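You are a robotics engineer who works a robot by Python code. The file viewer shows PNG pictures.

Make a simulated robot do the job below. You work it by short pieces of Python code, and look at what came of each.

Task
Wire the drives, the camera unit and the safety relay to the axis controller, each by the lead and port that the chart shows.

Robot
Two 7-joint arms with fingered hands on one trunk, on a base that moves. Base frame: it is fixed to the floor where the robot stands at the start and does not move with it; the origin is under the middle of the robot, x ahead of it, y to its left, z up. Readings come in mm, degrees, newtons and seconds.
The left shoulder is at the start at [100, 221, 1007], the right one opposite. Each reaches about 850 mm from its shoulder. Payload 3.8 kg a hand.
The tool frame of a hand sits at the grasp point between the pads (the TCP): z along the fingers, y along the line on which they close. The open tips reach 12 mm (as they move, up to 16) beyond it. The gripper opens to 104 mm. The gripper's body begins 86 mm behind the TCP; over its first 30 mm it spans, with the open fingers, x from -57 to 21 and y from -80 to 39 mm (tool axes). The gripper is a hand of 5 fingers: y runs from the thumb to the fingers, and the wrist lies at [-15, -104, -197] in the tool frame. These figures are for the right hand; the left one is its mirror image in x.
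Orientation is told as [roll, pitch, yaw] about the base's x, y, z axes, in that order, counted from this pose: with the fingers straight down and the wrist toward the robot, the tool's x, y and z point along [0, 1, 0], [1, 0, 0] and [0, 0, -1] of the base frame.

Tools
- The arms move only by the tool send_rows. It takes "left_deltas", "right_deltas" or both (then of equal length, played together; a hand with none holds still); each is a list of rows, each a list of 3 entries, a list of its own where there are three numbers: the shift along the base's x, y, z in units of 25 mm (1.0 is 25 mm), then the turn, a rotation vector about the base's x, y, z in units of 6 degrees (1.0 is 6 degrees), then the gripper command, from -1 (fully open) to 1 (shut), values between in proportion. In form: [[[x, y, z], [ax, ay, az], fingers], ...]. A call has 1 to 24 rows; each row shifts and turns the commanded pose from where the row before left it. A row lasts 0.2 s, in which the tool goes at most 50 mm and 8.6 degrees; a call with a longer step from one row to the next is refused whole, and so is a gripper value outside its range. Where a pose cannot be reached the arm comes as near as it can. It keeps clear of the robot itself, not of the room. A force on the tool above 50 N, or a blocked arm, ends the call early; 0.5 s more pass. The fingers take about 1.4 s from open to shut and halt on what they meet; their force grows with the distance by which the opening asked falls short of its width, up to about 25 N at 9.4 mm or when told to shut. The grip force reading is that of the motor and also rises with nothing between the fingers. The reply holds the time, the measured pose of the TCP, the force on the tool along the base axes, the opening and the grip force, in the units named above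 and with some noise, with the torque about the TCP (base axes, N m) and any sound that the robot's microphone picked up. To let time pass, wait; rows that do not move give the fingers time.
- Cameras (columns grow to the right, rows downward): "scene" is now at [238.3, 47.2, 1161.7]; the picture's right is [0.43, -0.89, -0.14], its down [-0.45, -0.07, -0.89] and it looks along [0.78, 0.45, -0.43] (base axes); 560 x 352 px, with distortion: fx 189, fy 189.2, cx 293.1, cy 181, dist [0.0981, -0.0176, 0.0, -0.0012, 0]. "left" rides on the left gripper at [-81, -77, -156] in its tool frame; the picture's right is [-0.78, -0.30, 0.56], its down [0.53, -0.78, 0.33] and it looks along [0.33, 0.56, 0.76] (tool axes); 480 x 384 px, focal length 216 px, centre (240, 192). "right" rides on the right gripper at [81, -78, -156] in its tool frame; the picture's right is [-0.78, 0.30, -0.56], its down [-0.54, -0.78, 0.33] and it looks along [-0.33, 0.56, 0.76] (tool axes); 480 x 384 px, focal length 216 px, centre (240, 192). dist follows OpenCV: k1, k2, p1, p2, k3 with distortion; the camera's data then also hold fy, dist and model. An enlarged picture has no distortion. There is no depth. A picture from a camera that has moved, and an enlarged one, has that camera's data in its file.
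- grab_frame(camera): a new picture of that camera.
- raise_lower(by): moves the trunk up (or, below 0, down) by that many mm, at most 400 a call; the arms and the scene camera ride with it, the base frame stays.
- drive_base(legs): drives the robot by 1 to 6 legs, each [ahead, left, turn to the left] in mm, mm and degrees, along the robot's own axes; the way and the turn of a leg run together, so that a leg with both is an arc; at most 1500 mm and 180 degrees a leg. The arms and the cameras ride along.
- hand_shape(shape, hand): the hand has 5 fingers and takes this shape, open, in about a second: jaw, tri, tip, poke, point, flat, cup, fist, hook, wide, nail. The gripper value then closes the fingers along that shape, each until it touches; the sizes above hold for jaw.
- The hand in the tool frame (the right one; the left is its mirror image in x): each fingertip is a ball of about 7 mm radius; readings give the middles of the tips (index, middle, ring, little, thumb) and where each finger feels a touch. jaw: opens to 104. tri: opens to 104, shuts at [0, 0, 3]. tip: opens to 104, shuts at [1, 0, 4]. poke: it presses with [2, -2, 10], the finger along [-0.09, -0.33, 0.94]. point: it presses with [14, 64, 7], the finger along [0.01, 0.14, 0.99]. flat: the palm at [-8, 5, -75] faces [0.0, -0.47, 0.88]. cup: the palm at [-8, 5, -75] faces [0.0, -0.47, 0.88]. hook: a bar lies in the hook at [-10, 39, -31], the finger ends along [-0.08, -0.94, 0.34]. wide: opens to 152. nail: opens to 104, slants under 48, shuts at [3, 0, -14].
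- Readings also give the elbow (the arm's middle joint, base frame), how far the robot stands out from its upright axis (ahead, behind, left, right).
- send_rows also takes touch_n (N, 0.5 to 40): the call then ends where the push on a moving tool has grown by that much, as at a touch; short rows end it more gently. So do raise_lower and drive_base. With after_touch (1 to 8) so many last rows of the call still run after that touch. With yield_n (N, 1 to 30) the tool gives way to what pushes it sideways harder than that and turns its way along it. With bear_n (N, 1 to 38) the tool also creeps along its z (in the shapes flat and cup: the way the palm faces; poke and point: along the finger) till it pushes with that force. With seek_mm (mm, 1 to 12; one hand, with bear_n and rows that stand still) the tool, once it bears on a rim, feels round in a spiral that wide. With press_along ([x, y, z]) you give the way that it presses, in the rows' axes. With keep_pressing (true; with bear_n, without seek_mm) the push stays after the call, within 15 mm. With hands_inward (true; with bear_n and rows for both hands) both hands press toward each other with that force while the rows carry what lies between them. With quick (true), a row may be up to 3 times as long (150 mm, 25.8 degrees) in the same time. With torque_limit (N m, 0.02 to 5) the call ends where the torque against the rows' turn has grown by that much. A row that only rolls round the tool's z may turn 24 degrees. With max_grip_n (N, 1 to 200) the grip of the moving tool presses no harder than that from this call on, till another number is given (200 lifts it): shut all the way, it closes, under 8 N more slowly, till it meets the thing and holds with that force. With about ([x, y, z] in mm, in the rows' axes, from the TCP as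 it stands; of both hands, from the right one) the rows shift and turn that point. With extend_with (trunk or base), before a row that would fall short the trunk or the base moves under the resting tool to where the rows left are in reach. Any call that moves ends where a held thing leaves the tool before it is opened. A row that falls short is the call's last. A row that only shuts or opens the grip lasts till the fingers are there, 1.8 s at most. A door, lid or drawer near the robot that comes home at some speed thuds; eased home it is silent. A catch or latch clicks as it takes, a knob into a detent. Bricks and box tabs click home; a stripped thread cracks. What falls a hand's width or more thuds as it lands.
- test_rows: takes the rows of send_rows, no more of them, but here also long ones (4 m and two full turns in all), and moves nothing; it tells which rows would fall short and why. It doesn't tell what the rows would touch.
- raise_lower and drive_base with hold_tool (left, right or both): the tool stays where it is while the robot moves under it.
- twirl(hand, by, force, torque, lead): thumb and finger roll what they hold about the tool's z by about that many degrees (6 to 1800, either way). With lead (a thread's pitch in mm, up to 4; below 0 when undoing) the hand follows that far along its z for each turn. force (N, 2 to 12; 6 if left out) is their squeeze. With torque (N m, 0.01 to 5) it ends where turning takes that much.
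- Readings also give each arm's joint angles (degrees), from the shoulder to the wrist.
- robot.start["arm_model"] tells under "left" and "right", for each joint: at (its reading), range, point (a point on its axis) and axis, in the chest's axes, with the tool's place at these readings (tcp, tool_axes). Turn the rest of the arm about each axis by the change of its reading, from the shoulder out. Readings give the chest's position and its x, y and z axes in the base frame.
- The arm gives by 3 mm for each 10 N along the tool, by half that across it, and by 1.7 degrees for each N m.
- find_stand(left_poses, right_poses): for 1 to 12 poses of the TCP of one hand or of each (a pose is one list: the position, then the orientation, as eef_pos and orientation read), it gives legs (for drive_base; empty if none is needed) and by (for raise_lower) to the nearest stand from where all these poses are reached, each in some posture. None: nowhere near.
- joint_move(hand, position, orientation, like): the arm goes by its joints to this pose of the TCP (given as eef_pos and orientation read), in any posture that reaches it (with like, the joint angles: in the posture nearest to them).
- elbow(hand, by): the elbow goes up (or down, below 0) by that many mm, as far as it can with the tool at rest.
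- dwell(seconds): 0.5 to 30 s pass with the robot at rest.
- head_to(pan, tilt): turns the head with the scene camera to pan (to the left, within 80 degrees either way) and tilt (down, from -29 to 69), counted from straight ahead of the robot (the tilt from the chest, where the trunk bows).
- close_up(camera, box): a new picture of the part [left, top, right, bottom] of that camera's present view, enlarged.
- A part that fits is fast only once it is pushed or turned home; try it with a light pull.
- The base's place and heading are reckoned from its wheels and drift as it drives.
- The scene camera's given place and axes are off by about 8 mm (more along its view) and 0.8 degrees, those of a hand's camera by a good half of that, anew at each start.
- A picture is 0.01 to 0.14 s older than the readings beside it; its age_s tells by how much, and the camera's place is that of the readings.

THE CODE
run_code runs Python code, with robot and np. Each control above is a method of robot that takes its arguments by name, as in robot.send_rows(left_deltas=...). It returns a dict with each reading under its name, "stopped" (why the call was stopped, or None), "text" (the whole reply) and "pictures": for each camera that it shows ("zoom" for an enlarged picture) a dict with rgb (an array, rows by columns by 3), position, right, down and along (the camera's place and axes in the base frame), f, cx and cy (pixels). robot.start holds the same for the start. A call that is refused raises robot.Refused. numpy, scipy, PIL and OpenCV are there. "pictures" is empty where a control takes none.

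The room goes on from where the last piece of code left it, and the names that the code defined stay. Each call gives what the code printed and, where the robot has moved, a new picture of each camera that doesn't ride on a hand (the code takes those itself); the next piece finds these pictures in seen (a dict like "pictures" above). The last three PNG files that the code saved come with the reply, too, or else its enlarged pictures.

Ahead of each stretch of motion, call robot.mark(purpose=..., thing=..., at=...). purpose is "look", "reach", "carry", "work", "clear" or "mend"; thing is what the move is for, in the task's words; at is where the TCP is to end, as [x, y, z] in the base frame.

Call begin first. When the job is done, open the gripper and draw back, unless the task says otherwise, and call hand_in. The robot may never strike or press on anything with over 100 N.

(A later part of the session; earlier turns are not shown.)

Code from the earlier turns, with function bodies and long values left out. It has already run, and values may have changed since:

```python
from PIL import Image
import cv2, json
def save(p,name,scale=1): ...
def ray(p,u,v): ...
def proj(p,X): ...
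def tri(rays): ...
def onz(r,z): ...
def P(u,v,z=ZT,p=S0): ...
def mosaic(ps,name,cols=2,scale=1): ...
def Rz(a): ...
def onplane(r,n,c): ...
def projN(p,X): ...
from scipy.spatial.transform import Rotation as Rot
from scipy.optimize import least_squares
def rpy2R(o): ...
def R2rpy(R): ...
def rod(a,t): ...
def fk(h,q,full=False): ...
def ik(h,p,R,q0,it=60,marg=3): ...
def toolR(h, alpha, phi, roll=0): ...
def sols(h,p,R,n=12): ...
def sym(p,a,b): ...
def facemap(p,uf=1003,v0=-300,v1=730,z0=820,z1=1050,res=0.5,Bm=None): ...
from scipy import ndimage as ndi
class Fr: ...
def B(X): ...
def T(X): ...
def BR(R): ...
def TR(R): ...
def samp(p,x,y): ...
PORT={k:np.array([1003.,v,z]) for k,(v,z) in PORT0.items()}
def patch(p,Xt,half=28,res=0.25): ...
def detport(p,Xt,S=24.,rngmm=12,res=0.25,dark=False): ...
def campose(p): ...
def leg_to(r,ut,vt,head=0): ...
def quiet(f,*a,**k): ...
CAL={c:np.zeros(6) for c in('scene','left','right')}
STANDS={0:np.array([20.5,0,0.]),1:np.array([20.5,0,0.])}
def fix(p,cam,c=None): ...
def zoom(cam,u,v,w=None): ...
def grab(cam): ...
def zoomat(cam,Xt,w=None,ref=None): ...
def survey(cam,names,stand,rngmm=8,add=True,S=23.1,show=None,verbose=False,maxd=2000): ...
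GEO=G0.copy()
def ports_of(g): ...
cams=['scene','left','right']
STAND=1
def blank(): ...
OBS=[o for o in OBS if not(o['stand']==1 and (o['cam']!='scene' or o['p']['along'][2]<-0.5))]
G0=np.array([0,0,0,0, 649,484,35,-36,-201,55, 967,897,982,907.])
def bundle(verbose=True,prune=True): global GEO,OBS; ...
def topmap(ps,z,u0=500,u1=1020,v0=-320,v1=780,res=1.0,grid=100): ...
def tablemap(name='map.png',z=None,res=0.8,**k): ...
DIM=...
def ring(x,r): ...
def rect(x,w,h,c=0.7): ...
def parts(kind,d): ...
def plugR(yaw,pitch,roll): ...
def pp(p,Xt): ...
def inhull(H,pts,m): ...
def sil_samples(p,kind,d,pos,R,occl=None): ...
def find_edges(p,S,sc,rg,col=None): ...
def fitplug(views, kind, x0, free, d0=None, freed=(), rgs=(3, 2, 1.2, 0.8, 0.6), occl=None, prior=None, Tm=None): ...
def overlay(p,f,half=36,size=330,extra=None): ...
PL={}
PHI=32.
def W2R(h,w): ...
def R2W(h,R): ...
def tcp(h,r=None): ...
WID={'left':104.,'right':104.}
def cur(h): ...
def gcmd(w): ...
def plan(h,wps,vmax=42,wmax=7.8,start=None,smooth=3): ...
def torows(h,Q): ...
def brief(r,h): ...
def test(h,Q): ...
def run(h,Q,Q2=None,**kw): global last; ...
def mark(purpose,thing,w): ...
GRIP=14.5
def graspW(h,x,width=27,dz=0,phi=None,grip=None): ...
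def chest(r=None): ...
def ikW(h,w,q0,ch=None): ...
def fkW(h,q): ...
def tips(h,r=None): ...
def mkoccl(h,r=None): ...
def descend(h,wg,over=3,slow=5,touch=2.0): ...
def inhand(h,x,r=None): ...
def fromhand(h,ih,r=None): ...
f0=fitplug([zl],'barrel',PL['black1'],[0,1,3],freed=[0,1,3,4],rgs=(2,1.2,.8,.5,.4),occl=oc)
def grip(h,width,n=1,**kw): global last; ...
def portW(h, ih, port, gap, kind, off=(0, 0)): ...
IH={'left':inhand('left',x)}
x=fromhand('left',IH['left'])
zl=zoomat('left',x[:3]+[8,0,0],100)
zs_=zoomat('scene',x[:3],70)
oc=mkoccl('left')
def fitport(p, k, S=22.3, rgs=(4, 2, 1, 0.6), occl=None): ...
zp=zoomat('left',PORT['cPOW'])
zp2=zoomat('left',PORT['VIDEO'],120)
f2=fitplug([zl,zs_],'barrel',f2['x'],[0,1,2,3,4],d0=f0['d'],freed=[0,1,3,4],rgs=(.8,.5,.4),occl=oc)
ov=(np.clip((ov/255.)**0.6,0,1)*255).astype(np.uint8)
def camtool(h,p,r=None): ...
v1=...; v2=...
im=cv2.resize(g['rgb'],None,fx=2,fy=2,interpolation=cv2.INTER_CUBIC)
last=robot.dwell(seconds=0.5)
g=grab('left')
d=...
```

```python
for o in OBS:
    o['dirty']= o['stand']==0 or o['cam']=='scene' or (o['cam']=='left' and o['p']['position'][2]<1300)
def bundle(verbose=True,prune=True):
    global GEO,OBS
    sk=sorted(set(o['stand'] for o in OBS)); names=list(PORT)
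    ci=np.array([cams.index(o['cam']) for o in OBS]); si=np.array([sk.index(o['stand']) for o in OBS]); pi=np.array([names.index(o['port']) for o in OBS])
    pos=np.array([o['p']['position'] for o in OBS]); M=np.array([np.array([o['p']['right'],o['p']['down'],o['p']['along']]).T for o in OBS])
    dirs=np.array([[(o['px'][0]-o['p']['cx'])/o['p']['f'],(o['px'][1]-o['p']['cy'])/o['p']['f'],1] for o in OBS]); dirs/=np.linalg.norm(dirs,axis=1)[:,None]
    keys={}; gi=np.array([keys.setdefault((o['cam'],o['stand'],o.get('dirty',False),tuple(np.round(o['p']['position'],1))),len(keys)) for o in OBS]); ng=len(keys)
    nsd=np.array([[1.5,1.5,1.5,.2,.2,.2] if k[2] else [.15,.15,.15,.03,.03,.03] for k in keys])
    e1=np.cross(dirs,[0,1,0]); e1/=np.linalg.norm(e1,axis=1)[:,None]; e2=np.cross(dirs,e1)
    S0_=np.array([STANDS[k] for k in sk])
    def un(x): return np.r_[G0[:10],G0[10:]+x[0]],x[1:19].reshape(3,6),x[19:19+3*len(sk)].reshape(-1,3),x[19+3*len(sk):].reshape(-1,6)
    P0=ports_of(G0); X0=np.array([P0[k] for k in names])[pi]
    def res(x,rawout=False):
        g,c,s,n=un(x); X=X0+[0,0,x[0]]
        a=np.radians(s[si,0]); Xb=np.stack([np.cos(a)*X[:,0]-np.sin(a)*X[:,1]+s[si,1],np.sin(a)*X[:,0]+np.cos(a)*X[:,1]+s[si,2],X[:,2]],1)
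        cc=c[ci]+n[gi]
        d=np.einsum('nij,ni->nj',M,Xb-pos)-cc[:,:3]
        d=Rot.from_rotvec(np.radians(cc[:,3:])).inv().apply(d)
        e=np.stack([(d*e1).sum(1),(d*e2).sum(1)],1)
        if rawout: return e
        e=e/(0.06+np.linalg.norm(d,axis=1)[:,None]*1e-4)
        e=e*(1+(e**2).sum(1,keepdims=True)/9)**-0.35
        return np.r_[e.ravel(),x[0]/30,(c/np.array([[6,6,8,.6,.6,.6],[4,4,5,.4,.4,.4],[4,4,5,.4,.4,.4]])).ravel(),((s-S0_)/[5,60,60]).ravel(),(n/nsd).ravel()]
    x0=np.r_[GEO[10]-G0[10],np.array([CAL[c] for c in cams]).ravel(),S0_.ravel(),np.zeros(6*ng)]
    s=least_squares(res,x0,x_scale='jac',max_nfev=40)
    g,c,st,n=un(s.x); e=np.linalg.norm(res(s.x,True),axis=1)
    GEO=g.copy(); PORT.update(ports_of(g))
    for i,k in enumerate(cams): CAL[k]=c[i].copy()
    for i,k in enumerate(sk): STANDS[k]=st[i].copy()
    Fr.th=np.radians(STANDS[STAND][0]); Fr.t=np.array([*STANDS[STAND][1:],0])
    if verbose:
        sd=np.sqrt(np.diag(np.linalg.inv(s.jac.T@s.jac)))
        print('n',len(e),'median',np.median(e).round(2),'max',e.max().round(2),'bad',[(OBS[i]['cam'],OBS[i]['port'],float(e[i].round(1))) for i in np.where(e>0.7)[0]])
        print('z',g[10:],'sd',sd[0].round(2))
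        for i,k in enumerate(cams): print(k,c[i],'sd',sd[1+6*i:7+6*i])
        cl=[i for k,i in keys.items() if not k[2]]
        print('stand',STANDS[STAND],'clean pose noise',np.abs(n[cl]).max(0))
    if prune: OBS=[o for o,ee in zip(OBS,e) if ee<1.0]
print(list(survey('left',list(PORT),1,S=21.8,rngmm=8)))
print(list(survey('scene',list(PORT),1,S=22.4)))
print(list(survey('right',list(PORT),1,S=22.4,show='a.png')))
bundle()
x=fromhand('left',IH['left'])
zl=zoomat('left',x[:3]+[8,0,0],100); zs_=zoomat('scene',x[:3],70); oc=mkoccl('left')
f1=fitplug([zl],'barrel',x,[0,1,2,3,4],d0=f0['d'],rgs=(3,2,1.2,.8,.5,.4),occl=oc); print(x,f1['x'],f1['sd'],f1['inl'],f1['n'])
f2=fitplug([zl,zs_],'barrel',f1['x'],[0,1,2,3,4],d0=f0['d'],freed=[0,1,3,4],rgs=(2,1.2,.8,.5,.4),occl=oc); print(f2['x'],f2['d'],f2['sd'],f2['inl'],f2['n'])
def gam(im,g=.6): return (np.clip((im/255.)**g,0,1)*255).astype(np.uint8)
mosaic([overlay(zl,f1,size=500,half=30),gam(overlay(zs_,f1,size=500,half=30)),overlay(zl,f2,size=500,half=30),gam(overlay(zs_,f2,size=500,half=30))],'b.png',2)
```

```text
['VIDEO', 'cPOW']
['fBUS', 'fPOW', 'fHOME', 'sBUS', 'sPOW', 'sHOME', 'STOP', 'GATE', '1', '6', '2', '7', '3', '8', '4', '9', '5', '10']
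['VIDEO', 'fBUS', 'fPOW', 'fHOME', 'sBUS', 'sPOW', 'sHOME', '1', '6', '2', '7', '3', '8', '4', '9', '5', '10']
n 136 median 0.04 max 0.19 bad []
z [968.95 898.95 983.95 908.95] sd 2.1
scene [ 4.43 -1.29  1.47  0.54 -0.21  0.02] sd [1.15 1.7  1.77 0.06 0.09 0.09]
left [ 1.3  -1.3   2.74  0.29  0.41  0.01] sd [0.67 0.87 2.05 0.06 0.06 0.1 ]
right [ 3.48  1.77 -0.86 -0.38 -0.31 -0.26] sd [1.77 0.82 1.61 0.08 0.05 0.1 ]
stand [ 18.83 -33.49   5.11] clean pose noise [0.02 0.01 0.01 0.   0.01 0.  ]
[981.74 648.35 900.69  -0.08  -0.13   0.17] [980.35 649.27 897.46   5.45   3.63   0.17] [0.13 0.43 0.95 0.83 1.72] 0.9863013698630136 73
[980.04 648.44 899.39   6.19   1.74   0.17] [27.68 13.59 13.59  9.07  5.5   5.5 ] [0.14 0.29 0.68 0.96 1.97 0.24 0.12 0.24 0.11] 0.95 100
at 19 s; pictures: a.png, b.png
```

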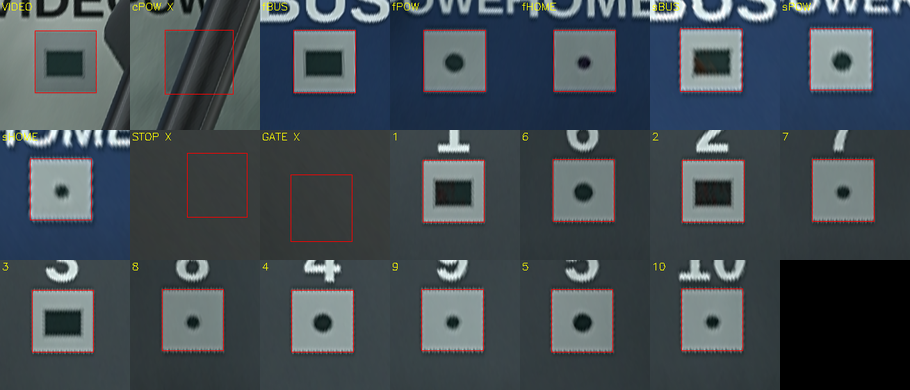

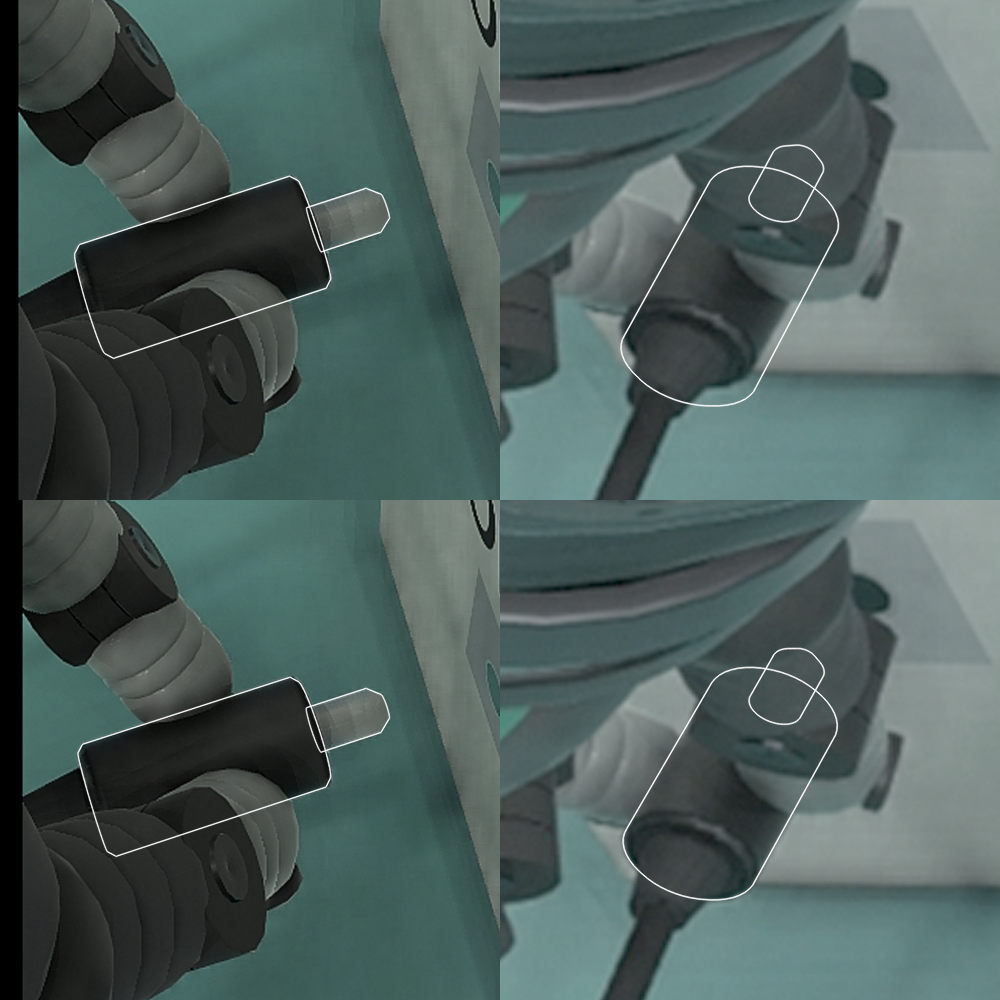

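```python
DIM['barrel']=np.array([27.75,13.6,13.6,9.15,5.5,5.5])
def settle(h=None,s=0.5):
    global last
    last=robot.dwell(seconds=s)
    if h: brief(last,h)
def hold(Q,n=2): return np.r_[Q,[Q[-1]]*n]
IH['left']=inhand('left',f2['x'])
wp=portW('left',IH['left'],'cPOW',3,'barrel'); print(wp)
run('left',hold(plan('left',[wp],vmax=4,wmax=2.5),3))
def measure(h,kind,port=None,usescene=True,rgs=(2.5,1.5,1,.6,.4),x=None,show='a.png',pr=None):
    x=fromhand(h,IH[h]) if x is None else x; n=plugR(*x[3:])[:,0]
    zh=zoomat(h,x[:3]+n*2,90); zs_=zoomat('scene',x[:3],70); oc=mkoccl(h)
    free=[0,1,2,3,4] if kind in('jack','barrel') else [0,1,2,3,4,5]
    prior=pr or (lambda xx,dd:np.r_[(xx[4]-x[4])/4,(xx[5]-x[5])/4,((xx[:3]-plugR(*xx[3:])[:,0]*GRIP)-(x[:3]-n*GRIP))[2]/1.5])
    f=fitplug([zh],kind,x,free,rgs=rgs,occl=oc,prior=prior); print('hand ',f['x'],'inl %.2f'%f['inl'],f['n'])
    if usescene:
        f=fitplug([zh,zs_],kind,f['x'],free,rgs=(2,1.2,.8,.5,.4),occl=oc,prior=prior); print('both ',f['x'],'inl %.2f'%f['inl'],f['n'],'sd',f['sd'])
    if port:
        tip=f['x'][:3]+plugR(*f['x'][3:])[:,0]*DIM[kind][3]; print('tip-port',tip-PORT[port])
    ims=[overlay(zh,f,size=520,half=32),gam(overlay(zs_,f,size=520,half=32),.75)]
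    if show: mosaic(ims,show,2)
    f['ims']=ims; f['views']=(zh,zs_)
    return f
f=measure('left','barrel','cPOW')
o=survey('left',['cPOW','VIDEO'],1,S=22.,verbose=True,add=False)
```

```text
[975.1  648.56 906.65   0.57  29.55   0.02   0.  ]
t20.3 left tcp [974.9 649.4 907.1] a,phi,roll [ 0.7 29.9  0.1] F [-0.7  1.   0.9] w 8.3 gf 11.2 q [-57, 138, 33, 85, 63, -61, 155] elb [ 600.  628. 1244.] | stop: None
   > left_mean force: [-0.27, -0.03, -0.26]
   > left_touch: [[0.3, 6.9, 4.3], -, -, -, [-0.4, -6.7, 5.0]]
   > right_mean force: [-0.01, -0.48, -0.27]
   > left joints allow a turn about the tool's z of: [100.0, -60.0]
hand  [991.4  649.25 898.44   1.02  -1.34  -0.05] inl 0.96 73
both  [991.27 648.94 899.19   1.07  -1.31  -0.05] inl 0.87 92 sd [0.1  0.24 0.57 0.61 1.33]
tip-port [-2.58  0.11  0.02]
left cPOW [-0.64 -0.13] w,h,q 22.2 22.3 3.2
left VIDEO [-0.62  0.17] w,h,q 22.3 22.4 4.7
at 20 s; pictures: scene, a.png
```

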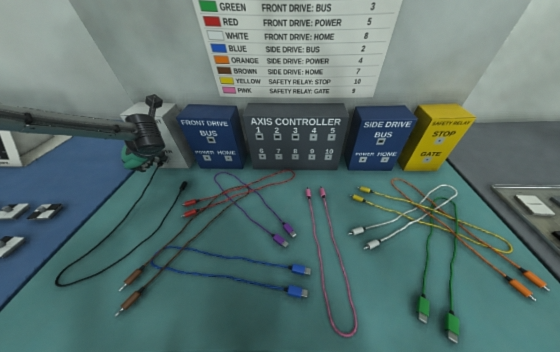

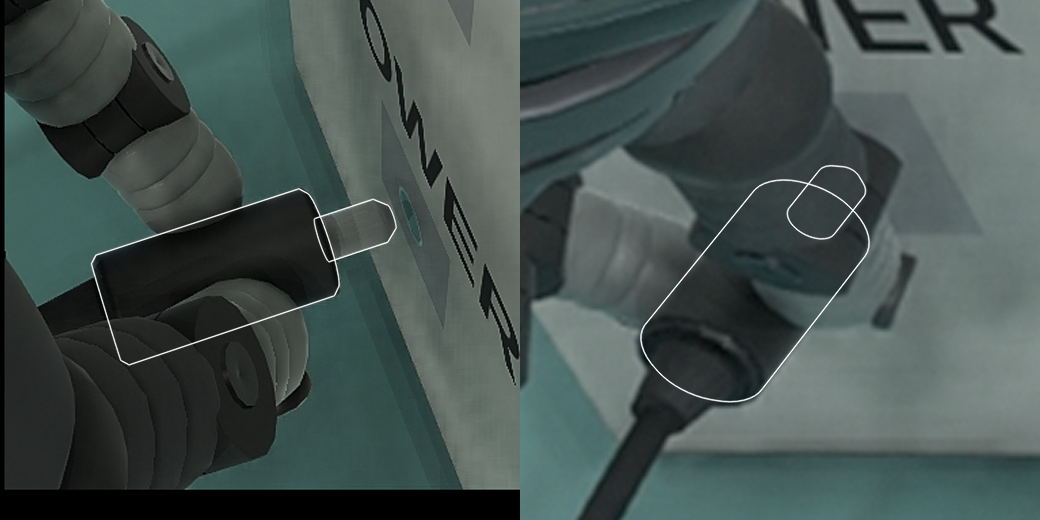

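```python
IH['left']=inhand('left',f['x'])
def shift(h,ds,g=None,**kw):
    global last
    rows=[[(Rz(Fr.th)@np.array(d,float)/25).tolist(),[0,0,0],gcmd(WID[h]) if g is None else g] for d in ds]
    last=robot.send_rows(**{h+'_deltas':rows},**kw); brief(last,h); return last
mark('work','black lead plug into camera unit POWER',portW('left',IH['left'],'cPOW',-9.3,'barrel'))
shift('left',[[1.2,-0.65,0]]+[[1.5,0,0]]*10,touch_n=8)
settle('left')
f=measure('left','barrel','cPOW'); print(last['left_fingertips'])
```

```text
t21.7 left tcp [978.6 648.9 906.6] a,phi,roll [ 0.8 29.9  0.1] F [-0.5  0.1  0.1] w 0.3 gf 11.7 q [-57, 138, 33, 84, 63, -61, 154] elb [ 602.  628. 1243.] | stop: stopped in row 5 (left hand): the held thing left the tool; the commanded pose is now the measured one
   > left joints allow a turn about the tool's z of: [100.0, -50.0]
   > stopped in row 5 (left hand): the held thing left the tool; the commanded pose is now the measured one
t22.2 left tcp [978.9 648.9 906.2] a,phi,roll [ 0.8 29.9  0.1] F [ 0.3  0.4 -0.5] w 0.3 gf 25.6 q [-57, 138, 33, 84, 63, -61, 154] elb [ 603.  630. 1242.] | stop: None
   > left_mean force: [0.29, -0.28, 0.02]
   > right_mean force: [0.02, 0.09, 0.18]
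hand  [995.86 645.72 898.2   -2.3   -1.72  -0.05] inl 0.74 38
both  [995.82 645.64 898.38  -2.97  -1.16  -0.05] inl 0.59 56 sd [0.12 0.23 0.54 1.16 1.81]
tip-port [ 1.96 -3.84 -0.76]
[[-2.0, 4.0, 4.4], [9.9, -3.7, -51.8], [24.7, -7.2, -60.2], [35.6, -8.0, -64.5], [1.5, -3.6, 2.2]]
at 22 s; pictures: scene, a.png
```

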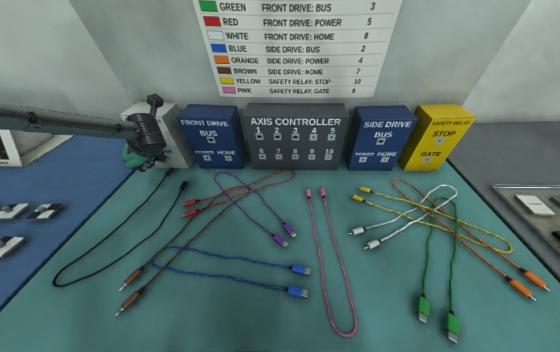

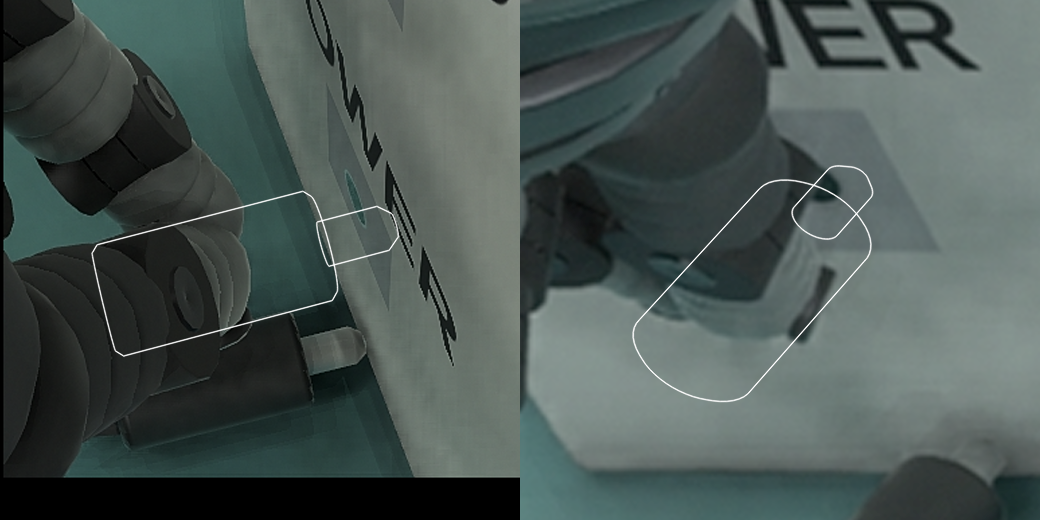

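```python
mark('mend','black lead plug',[965,648,865])
last=robot.hand_shape(shape='nail',hand='left'); WID['left']=104; settle('left'); print(last['left_fingertips'])
X=np.array([990,645,856.])
zl=zoomat('left',X,110); zs_=zoomat('scene',X,70); ZT=849.
f=fitplug([zl],'barrel',[*X,0,0,0],[0,1,3],rgs=(6,4,3,2,1.2,.8,.5)); print(f['x'],f['inl'],f['n'])
mosaic([overlay(zl,f,size=520,half=40),gam(overlay(zs_,f,size=520,half=40),.75)],'a.png',2)
save(zoomat('scene',[950,600,1020],130),'b.png',1.5)
```

```text
t23.7 left tcp [978.9 648.9 906.2] a,phi,roll [ 0.8 29.9  0.1] F [0.1 1.2 0.4] w 93.2 gf 0.0 q [-57, 138, 33, 84, 63, -61, 154] elb [ 603.  630. 1242.] | stop: None
   > left_mean force: [-0.14, 0.0, 0.18]
   > right_mean force: [0.06, -0.26, 0.2]
[[-0.5, 58.6, 1.8], [8.6, -3.9, -46.8], [25.8, -7.2, -55.6], [36.1, -7.6, -61.9], [0.0, -59.2, 2.8]]
[992.24 647.   855.8   -4.15   0.     0.  ] 0.7348484848484849 132
at 24 s; pictures: scene, a.png, b.png
```

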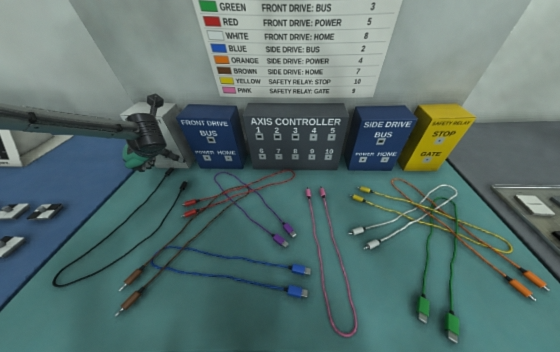

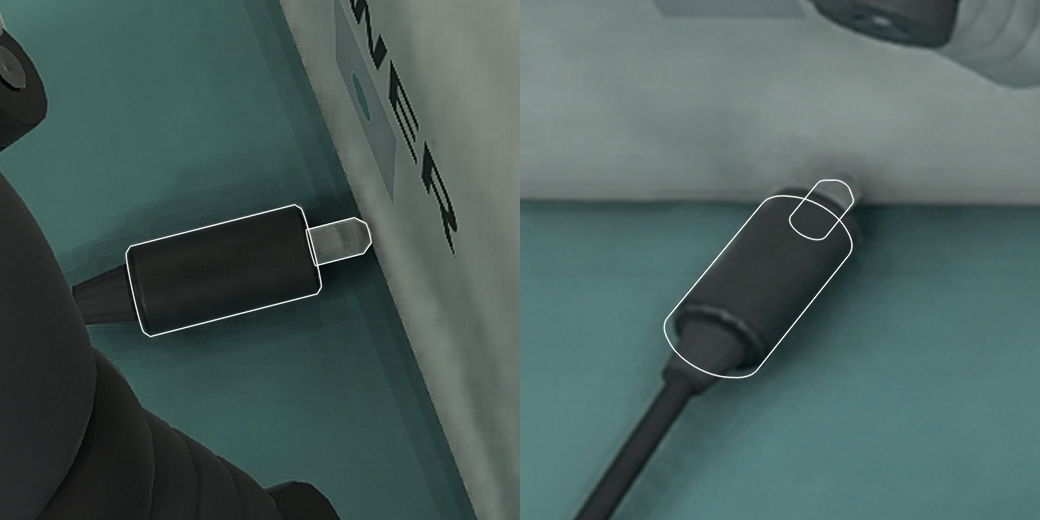

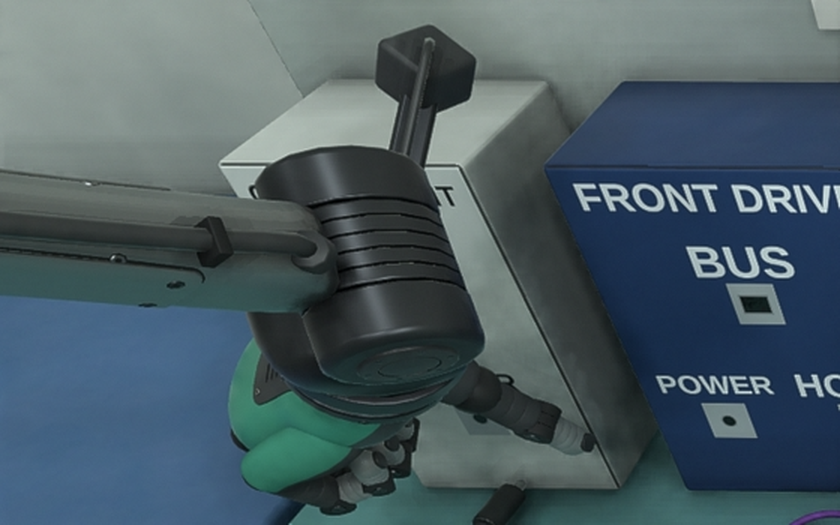

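```python
f=fitplug([zl,zs_],'barrel',f['x'],[0,1,2,3],rgs=(2.5,2,1.2,.8,.5)); print(f['x'],f['inl'],f['n'],f['sd'])
PL['black1']=f['x'].copy()
X=PL['black2'][:3]; f=fitplug([zoomat('left',X),zoomat('scene',X,70)],'barrel',PL['black2'],[0,1,2,3],rgs=(4,2.5,2,1.2,.8,.5)); print(f['x'],f['inl'],f['n'],f['sd'])
PL['black2']=f['x'].copy()
ZT=850.3
w=graspW('left',PL['black1'],width=26,dz=14); print(w)
run('left',hold(plan('left',[w],vmax=7),4)); print(last['left_fingertips'])
zl=zoomat('left',tips('left')[[0,4]].mean(0),100); zs_=zoomat('scene',tips('left')[[0,4]].mean(0),60); zr=zoomat('right',tips('left')[[0,4]].mean(0))
mosaic([gam(zl['rgb']),gam(zs_['rgb']),gam(zr['rgb'])],'a.png',2,1.25)
```

```text
[992.44 647.25 855.25  -4.87   0.     0.  ] 0.6178861788617886 246 [0.09 0.06 0.1  0.17]
[919.77 573.66 854.42  -8.35   0.     0.  ] 0.3582089552238806 201 [0.11 0.05 0.13 0.19]
[976.25 648.63 874.1   -4.87  32.     0.    26.  ]
t29.2 left tcp [976.1 647.6 874.7] a,phi,roll [-4.7 31.7  0.1] F [ 0.5 -0.1 -0.5] w 26.3 gf 0.0 q [-60, 137, 31, 86, 55, -55, 159] elb [ 599.  639. 1232.] | stop: None
   > left_mean force: [0.08, 0.07, 0.06]
   > right_mean force: [0.21, -0.15, -0.06]
   > left joints allow a turn about the tool's z of: [90.0, -60.0]
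[[-1.5, 19.3, -13.8], [8.5, -3.9, -47.6], [25.1, -6.8, -54.8], [36.1, -7.6, -61.9], [-2.2, -20.3, -16.8]]
at 29 s; pictures: scene, a.png
```

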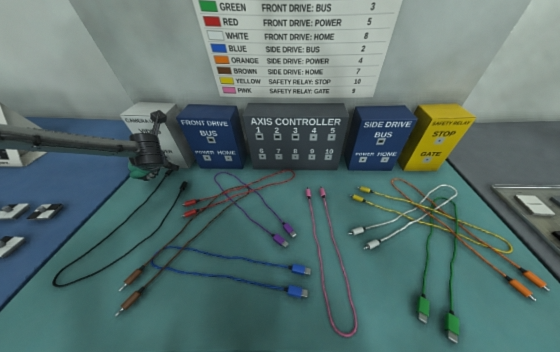

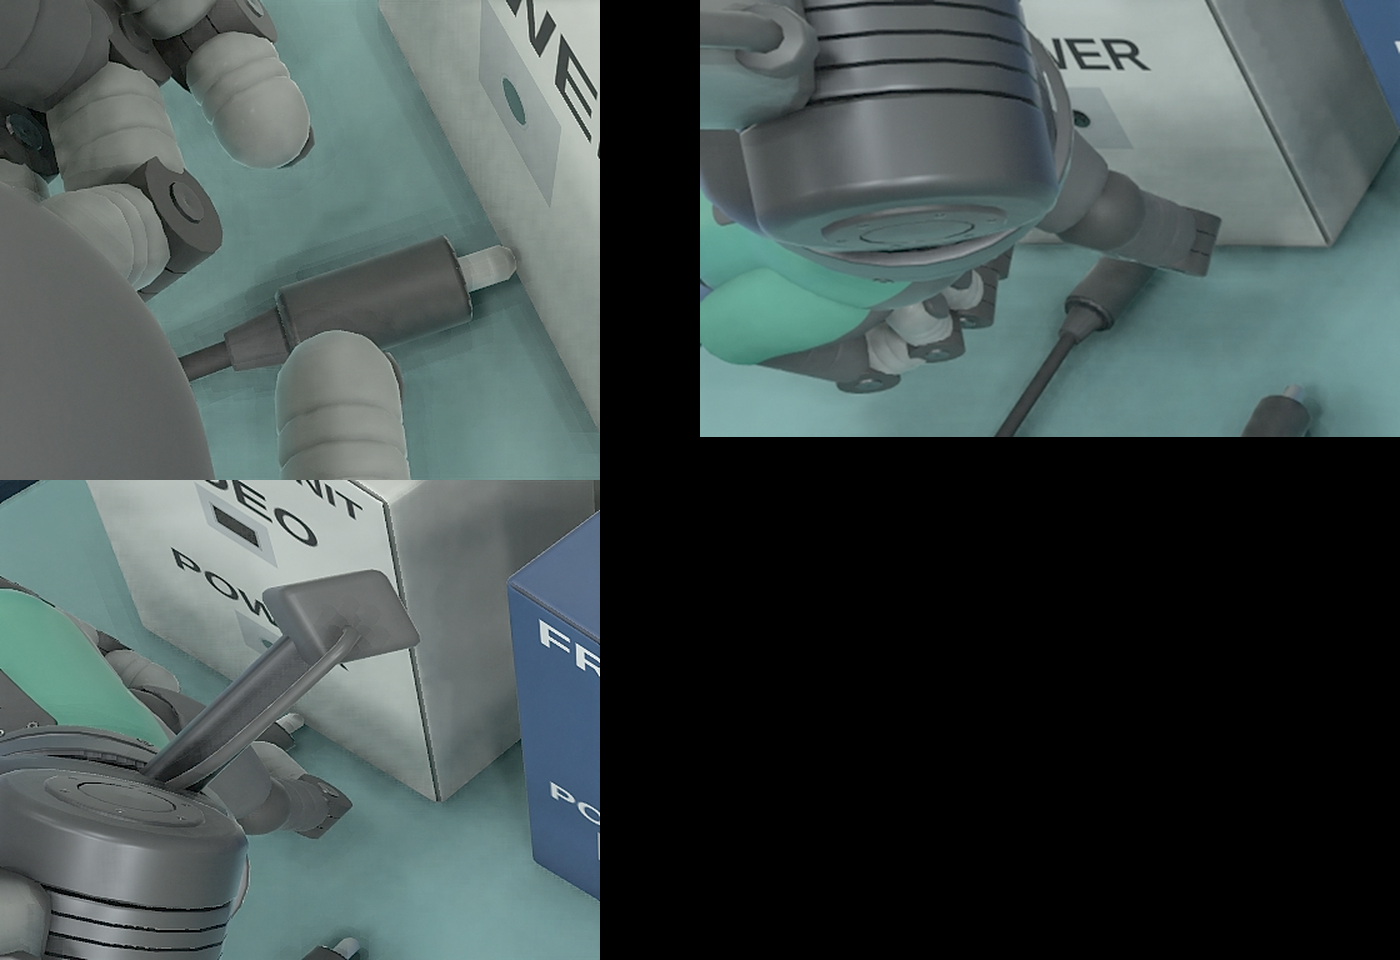

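```python
zs_=zoomat('scene',tips('left')[[0,4,2]].mean(0),56)
im=cv2.resize(gam(zs_['rgb']),None,fx=2.2,fy=2.2,interpolation=cv2.INTER_CUBIC)
for t in tips('left'): cv2.circle(im,tuple(np.round(pp(zs_,t)*2.2).astype(int)),4,(255,255,0),1)
Image.fromarray(im).save('a.png')
g=grab('left'); cpos=T(g['position']); print('camera',cpos)
zc=zoomat('scene',cpos,56); zr=zoomat('right',cpos)
ims=[]
for z in (zc,zr):
    im=gam(z['rgb']).copy()
    Mx=np.array([Rz(Fr.th).T@g[k] for k in('right','down','along')])
    c=np.array([[a,b,d] for a in(-21,21) for b in(-21,21) for d in(-23,0)])@Mx+cpos
    P2=pp(z,c)
    for i in range(8):
        for j in range(i):
            if bin(i^j).count('1')==1: cv2.line(im,tuple(np.round(P2[i]).astype(int)),tuple(np.round(P2[j]).astype(int)),(255,0,0),1,cv2.LINE_AA)
    ims.append(im)
mosaic(ims,'b.png',2,1.2)
```

```text
camera [ 958.08  573.58 1047.6 ]
at 29 s; pictures: a.png, b.png
```

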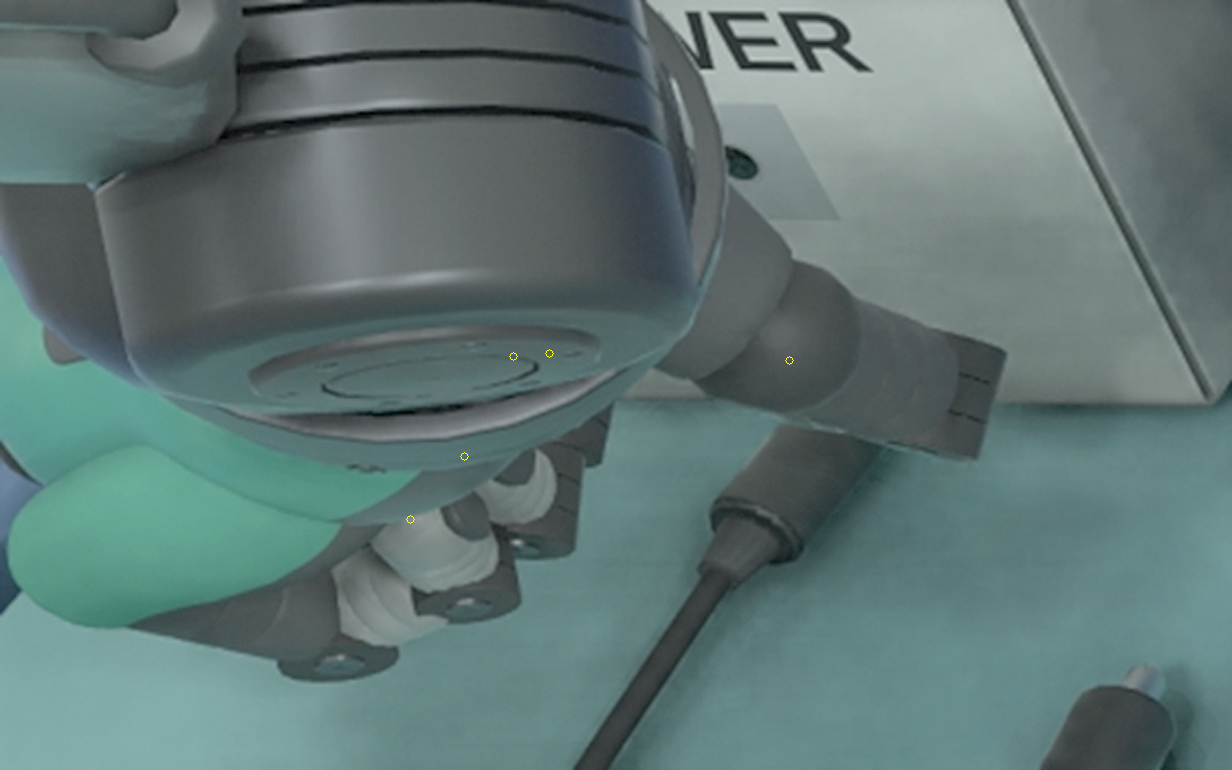

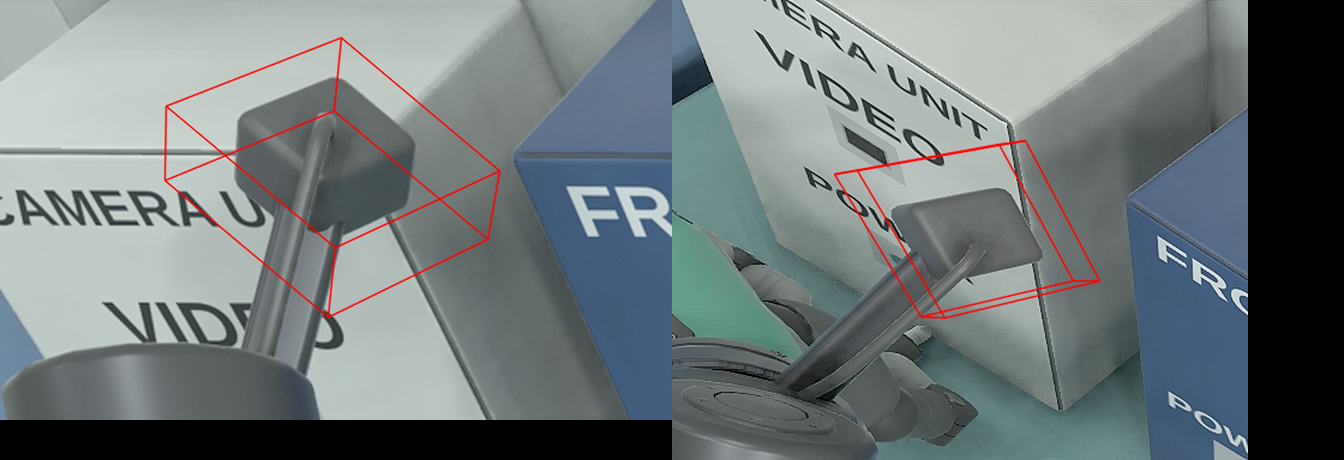

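```python
p0,R0_=tcp('left')
def toolpt(z,px,xt,s=2.2):
    o,d=ray(z,px[0]/s,px[1]/s); o=R0_.T@(T(o)-p0); d=R0_.T@(Rz(Fr.th).T@d); return o+d*(xt-o[0])/d[0]
pts={'littlePIP':toolpt(zs_,(338,663),52),'littleDIP':toolpt(zs_,(465,603),47),'ringDIP':toolpt(zs_,(527,543),34),'thumbIP':toolpt(zs_,(985,405),0)}
o,d=ray(zl,180/1.25,205/1.25); o=R0_.T@(T(o)-p0); d=R0_.T@(Rz(Fr.th).T@d); pts['middleDIP']=o+d*(2-o[0])/d[0]
for k,v in pts.items():
    print(k,v,[round(float(-(v[0])*np.sin(np.radians(f))-(v[2]+15)*np.cos(np.radians(f))),1) for f in (15,20,25,32)])
blank()
```

```text
littlePIP [ 52.    18.26 -37.65] [8.4, 3.5, -1.5, -8.3]
littleDIP [ 47.   -17.81 -61.22] [32.5, 27.4, 22.0, 14.3]
ringDIP [ 34.    -8.98 -42.77] [18.0, 14.5, 10.8, 5.5]
thumbIP [  0.   -44.85  -7.3 ] [-7.4, -7.2, -7.0, -6.5]
middleDIP [  2.     2.28 -34.36] [18.2, 17.5, 16.7, 15.4]
at 29 s; pictures: n.png
```

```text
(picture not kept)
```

```python
def ball(h): return np.array([2.5 if h=='right' else -2.5,0,-14.6])
def graspW(h,x,width=26,dz=0,phi=None,grip=None,roll=0):
    w=np.array([0,0,0,x[3],PHI if phi is None else phi,roll,width],float)
    c=np.array([x[0],x[1],ZT+9.5+dz])-plugR(x[3],0,0)[:,0]*(GRIP if grip is None else grip)
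    w[:3]=c-W2R(h,w)@ball(h); return w
PL['black1']=np.array([992.3,647.0,856.8,-4.3,0,0])
wg=graspW('left',PL['black1'],phi=28,grip=16.5); print(wg, wg[:3]+W2R('left',wg)@np.array([-81,-77,-156]))
descend('left',wg,over=3,slow=6,touch=2.5); settle('left'); print(last['left_fingertips'],tips('left'))
zl=zoomat('left',tips('left')[[0,4]].mean(0),100); zs_=zoomat('scene',tips('left')[[0,4]].mean(0),60); zr=zoomat('right',tips('left')[[0,4]].mean(0))
mosaic([gam(zl['rgb']),gam(zs_['rgb']),gam(zr['rgb'])],'a.png',2,1.25)
```

```text
[980.48 647.89 845.74  -4.3   28.     0.    26.  ] [ 972.99  571.23 1021.5 ]
t32.9 left tcp [979.4 648.6 844.9] a,phi,roll [-5.  28.2 -0.3] F [ 0.8 -0.7  2. ] w 26.9 gf 0.0 q [-65, 140, 32, 80, 59, -53, 155] elb [ 614.  623. 1214.] | stop: stopped in row 14 (left hand): the force on the tool changed by as much as was asked; the commanded pose now lies on the row's line, as far along as the tool got
   > left_touch: [[3.2, 22.0, -7.4], -, -, -, -]
   > left joints allow a turn about the tool's z of: [90.0, -20.0]
   > stopped in row 14 (left hand): the force on the tool changed by as much as was asked; the commanded pose now lies on the row's line, as far along as the tool got
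t33.5 left tcp [979.3 648.3 845.3] a,phi,roll [-4.9 28.3 -0.4] F [ 0.4 -0.4  2.2] w 25.9 gf 0.1 q [-65, 140, 32, 80, 59, -53, 155] elb [ 614.  623. 1214.] | stop: None
   > left_mean force: [-0.15, 0.02, 2.81]
   > left_touch: [[3.4, 19.1, -8.3], -, -, -, [2.8, -22.8, -6.9]]
   > right_mean force: [0.43, -0.03, -0.06]
[[-1.1, 20.6, -12.5], [8.5, -3.9, -47.6], [25.1, -6.8, -54.8], [36.1, -7.6, -61.9], [-2.2, -21.5, -15.2]] [[976.12 669.31 856.68]
 [949.03 647.24 883.21]
 [930.82 645.89 881.7 ]
 [917.75 646.22 882.74]
 [972.2  627.41 859.88]]
at 33 s; pictures: scene, a.png
```

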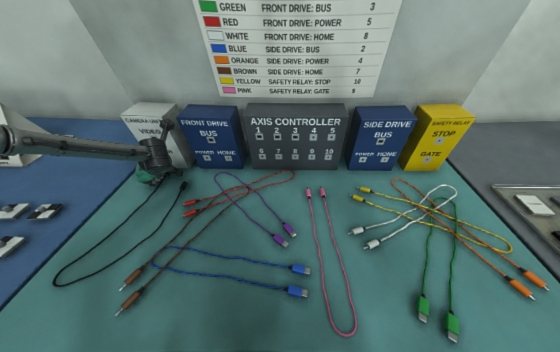

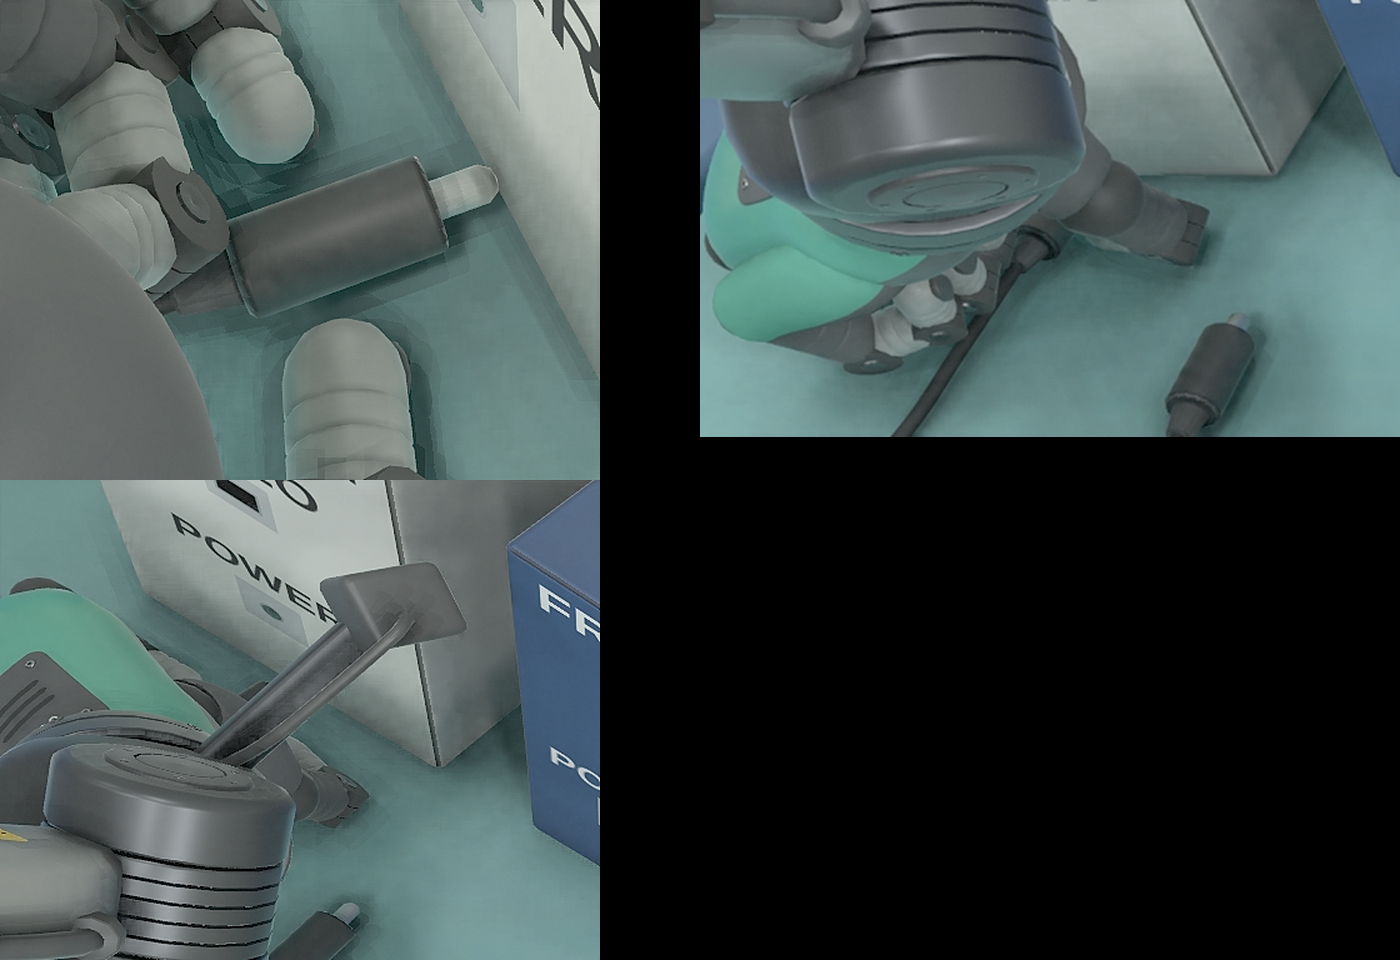

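```python
ZT=850.2
grip('left',0,n=1,bear_n=3,press_along=[0,0,-1],max_grip_n=200); settle('left'); print(last['left_fingertips'],tips('left')[[0,4]])
def mkoccl(h,r=None):
    p0,R=tcp(h,r); t=tips(h,r); s=1 if h=='right' else -1
    caps=[(t[4],t[4]+R@np.array([-4*s,-28,-2.]),8.8),(t[0],t[0]+R@np.array([0,18,-12.]),8.3),(p0+R@np.array([-8*s,2,-34.]),p0+R@np.array([-8*s,24,-28.]),10)]
    def oc(p,pt):
        bad=np.zeros(len(pt),bool)
        cs=caps if p['cam']==h else caps+[(t[4]+R@np.array([-4*s,-28,-2.]),p0+R@np.array([-10*s,-35,-70.]),12)]
        for a,b,rr in cs:
            for s_ in np.linspace(0,1,10):
                X=a+(b-a)*s_; sc=p['f']/((B(X)-p['position'])@p['along'])
                bad|=np.linalg.norm(pt-pp(p,X),axis=1)<rr*sc
        return bad
    return oc
f=measure('left','barrel',x=PL['black1'],usescene=False); print(inhand('left',f['x'])[0])
```

```text
t34.1 left tcp [979.2 648.4 844.8] a,phi,roll [-4.7 28.2 -0.3] F [ 0.5 -0.2  1.9] w 15.1 gf 0.1 q [-65, 140, 32, 80, 59, -53, 155] elb [ 614.  623. 1214.] | stop: None
   > left_touch: [-, [11.8, -0.8, -23.6], -, -, [2.1, -17.4, -7.5]]
   > left joints allow a turn about the tool's z of: [90.0, -20.0]
t34.7 left tcp [979.3 648.  844.3] a,phi,roll [-4.8 28.2 -0.4] F [-0.1  0.1  0.9] w 9.4 gf 16.0 q [-65, 140, 32, 80, 59, -53, 155] elb [ 617.  624. 1212.] | stop: None
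   > left_mean force: [-0.16, 0.62, 2.23]
   > left_touch: [[-3.5, 4.1, -14.4], -, -, -, [-2.1, -9.1, -15.7]]
   > right_mean force: [-0.36, -0.35, 0.15]
[[-4.3, 9.5, -13.4], [7.5, -3.2, -48.7], [25.5, -6.8, -56.6], [36.2, -7.8, -63.0], [-3.3, -14.0, -16.2]] [[977.56 657.74 858.07]
 [973.38 634.52 860.23]]
hand  [992.35 645.14 856.77  -5.09   0.01   0.  ] inl 0.90 86
[-17.57  -1.8   -4.71]
at 35 s; pictures: scene, a.png
```

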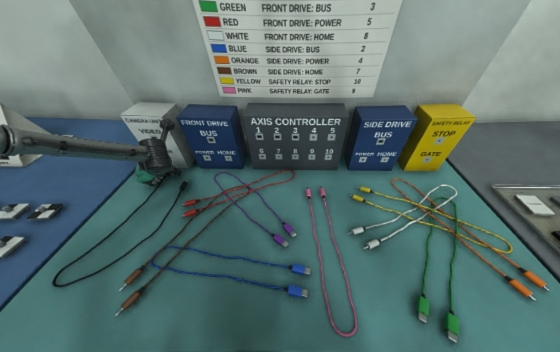

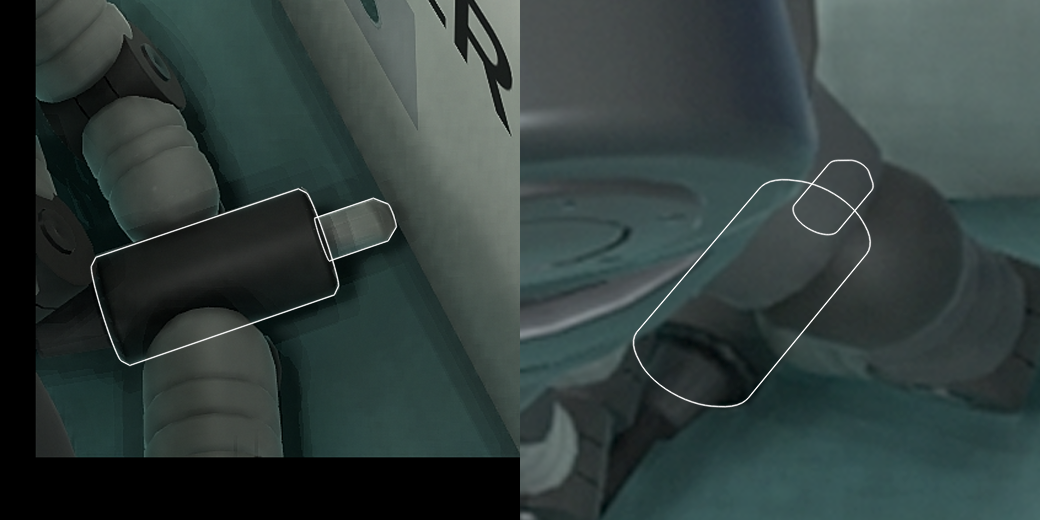

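```python
def portW(h,ih,port,gap,kind,off=(0,0),roll=0):
    if kind in('barrel','jack'):
        R0=W2R(h,[0,0,0,0,PHI,roll]); n=R0@ih[1][:,0]
        yaw=np.degrees(np.arctan2(n[1],n[0])); pit=np.degrees(np.arcsin(n[2]))
        R=plugR(yaw,pit,0).T@R0
    else: R=ih[1].T
    p=PORT[port]+np.array([-(DIM[kind][3]+gap),off[0],off[1]])-R@ih[0]
    return np.r_[p,R2W(h,R),WID[h]]
IH['left']=inhand('left',f['x']); GRIP=16.5
wp=portW('left',IH['left'],'cPOW',8,'barrel'); print(wp)
mark('carry','black lead plug to camera unit POWER',portW('left',IH['left'],'cPOW',-9.3,'barrel'))
a=cur('left'); a[2]+=18; a[0]-=6
run('left',hold(plan('left',[a,wp],vmax=[8,10]),3)); print(last['left_fingertips'],tips('left')[[0,4]])
f=measure('left','barrel','cPOW'); print(inhand('left',f['x'])[0])
o=survey('left',['cPOW','VIDEO'],1,S=22.2,verbose=True)
```

```text
[972.58 650.74 886.5    0.26  28.2    0.02   0.  ]
t36.8 left tcp [973.2 650.3 884.9] a,phi,roll [ 0.5 28.1  0.1] F [ 0.5 -0.2 -0.4] w 8.3 gf 11.2 q [-60, 139, 33, 83, 63, -60, 154] elb [ 607.  628. 1232.] | stop: None
   > left_mean force: [-0.11, 0.21, -0.4]
   > left_touch: [[-3.1, 4.7, -14.1], -, -, -, [-2.4, -7.6, -14.4]]
   > right_mean force: [0.06, 0.12, 0.03]
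   > left joints allow a turn about the tool's z of: [100.0, -40.0]
[[-4.3, 9.5, -13.4], [8.3, -1.5, -58.1], [25.4, -5.0, -64.8], [36.8, -5.9, -70.7], [-2.6, -12.8, -15.6]] [[970.63 659.8  898.76]
 [968.28 637.48 899.86]]
hand  [986.93 650.8  897.91  -0.19   1.64   0.5 ] inl 0.97 89
both  [986.89 650.67 898.18  -0.03   1.45   0.5 ] inl 0.84 102 sd [0.08 0.27 0.57 0.68 1.36]
tip-port [-6.96  1.67 -0.54]
[-18.31   0.24  -5.27]
left cPOW [ 1.73 -1.32] w,h,q 22.5 22.5 3.6
left VIDEO [ 1.6  -0.22] w,h,q 22.4 22.6 5.7
at 37 s; pictures: scene, a.png
```

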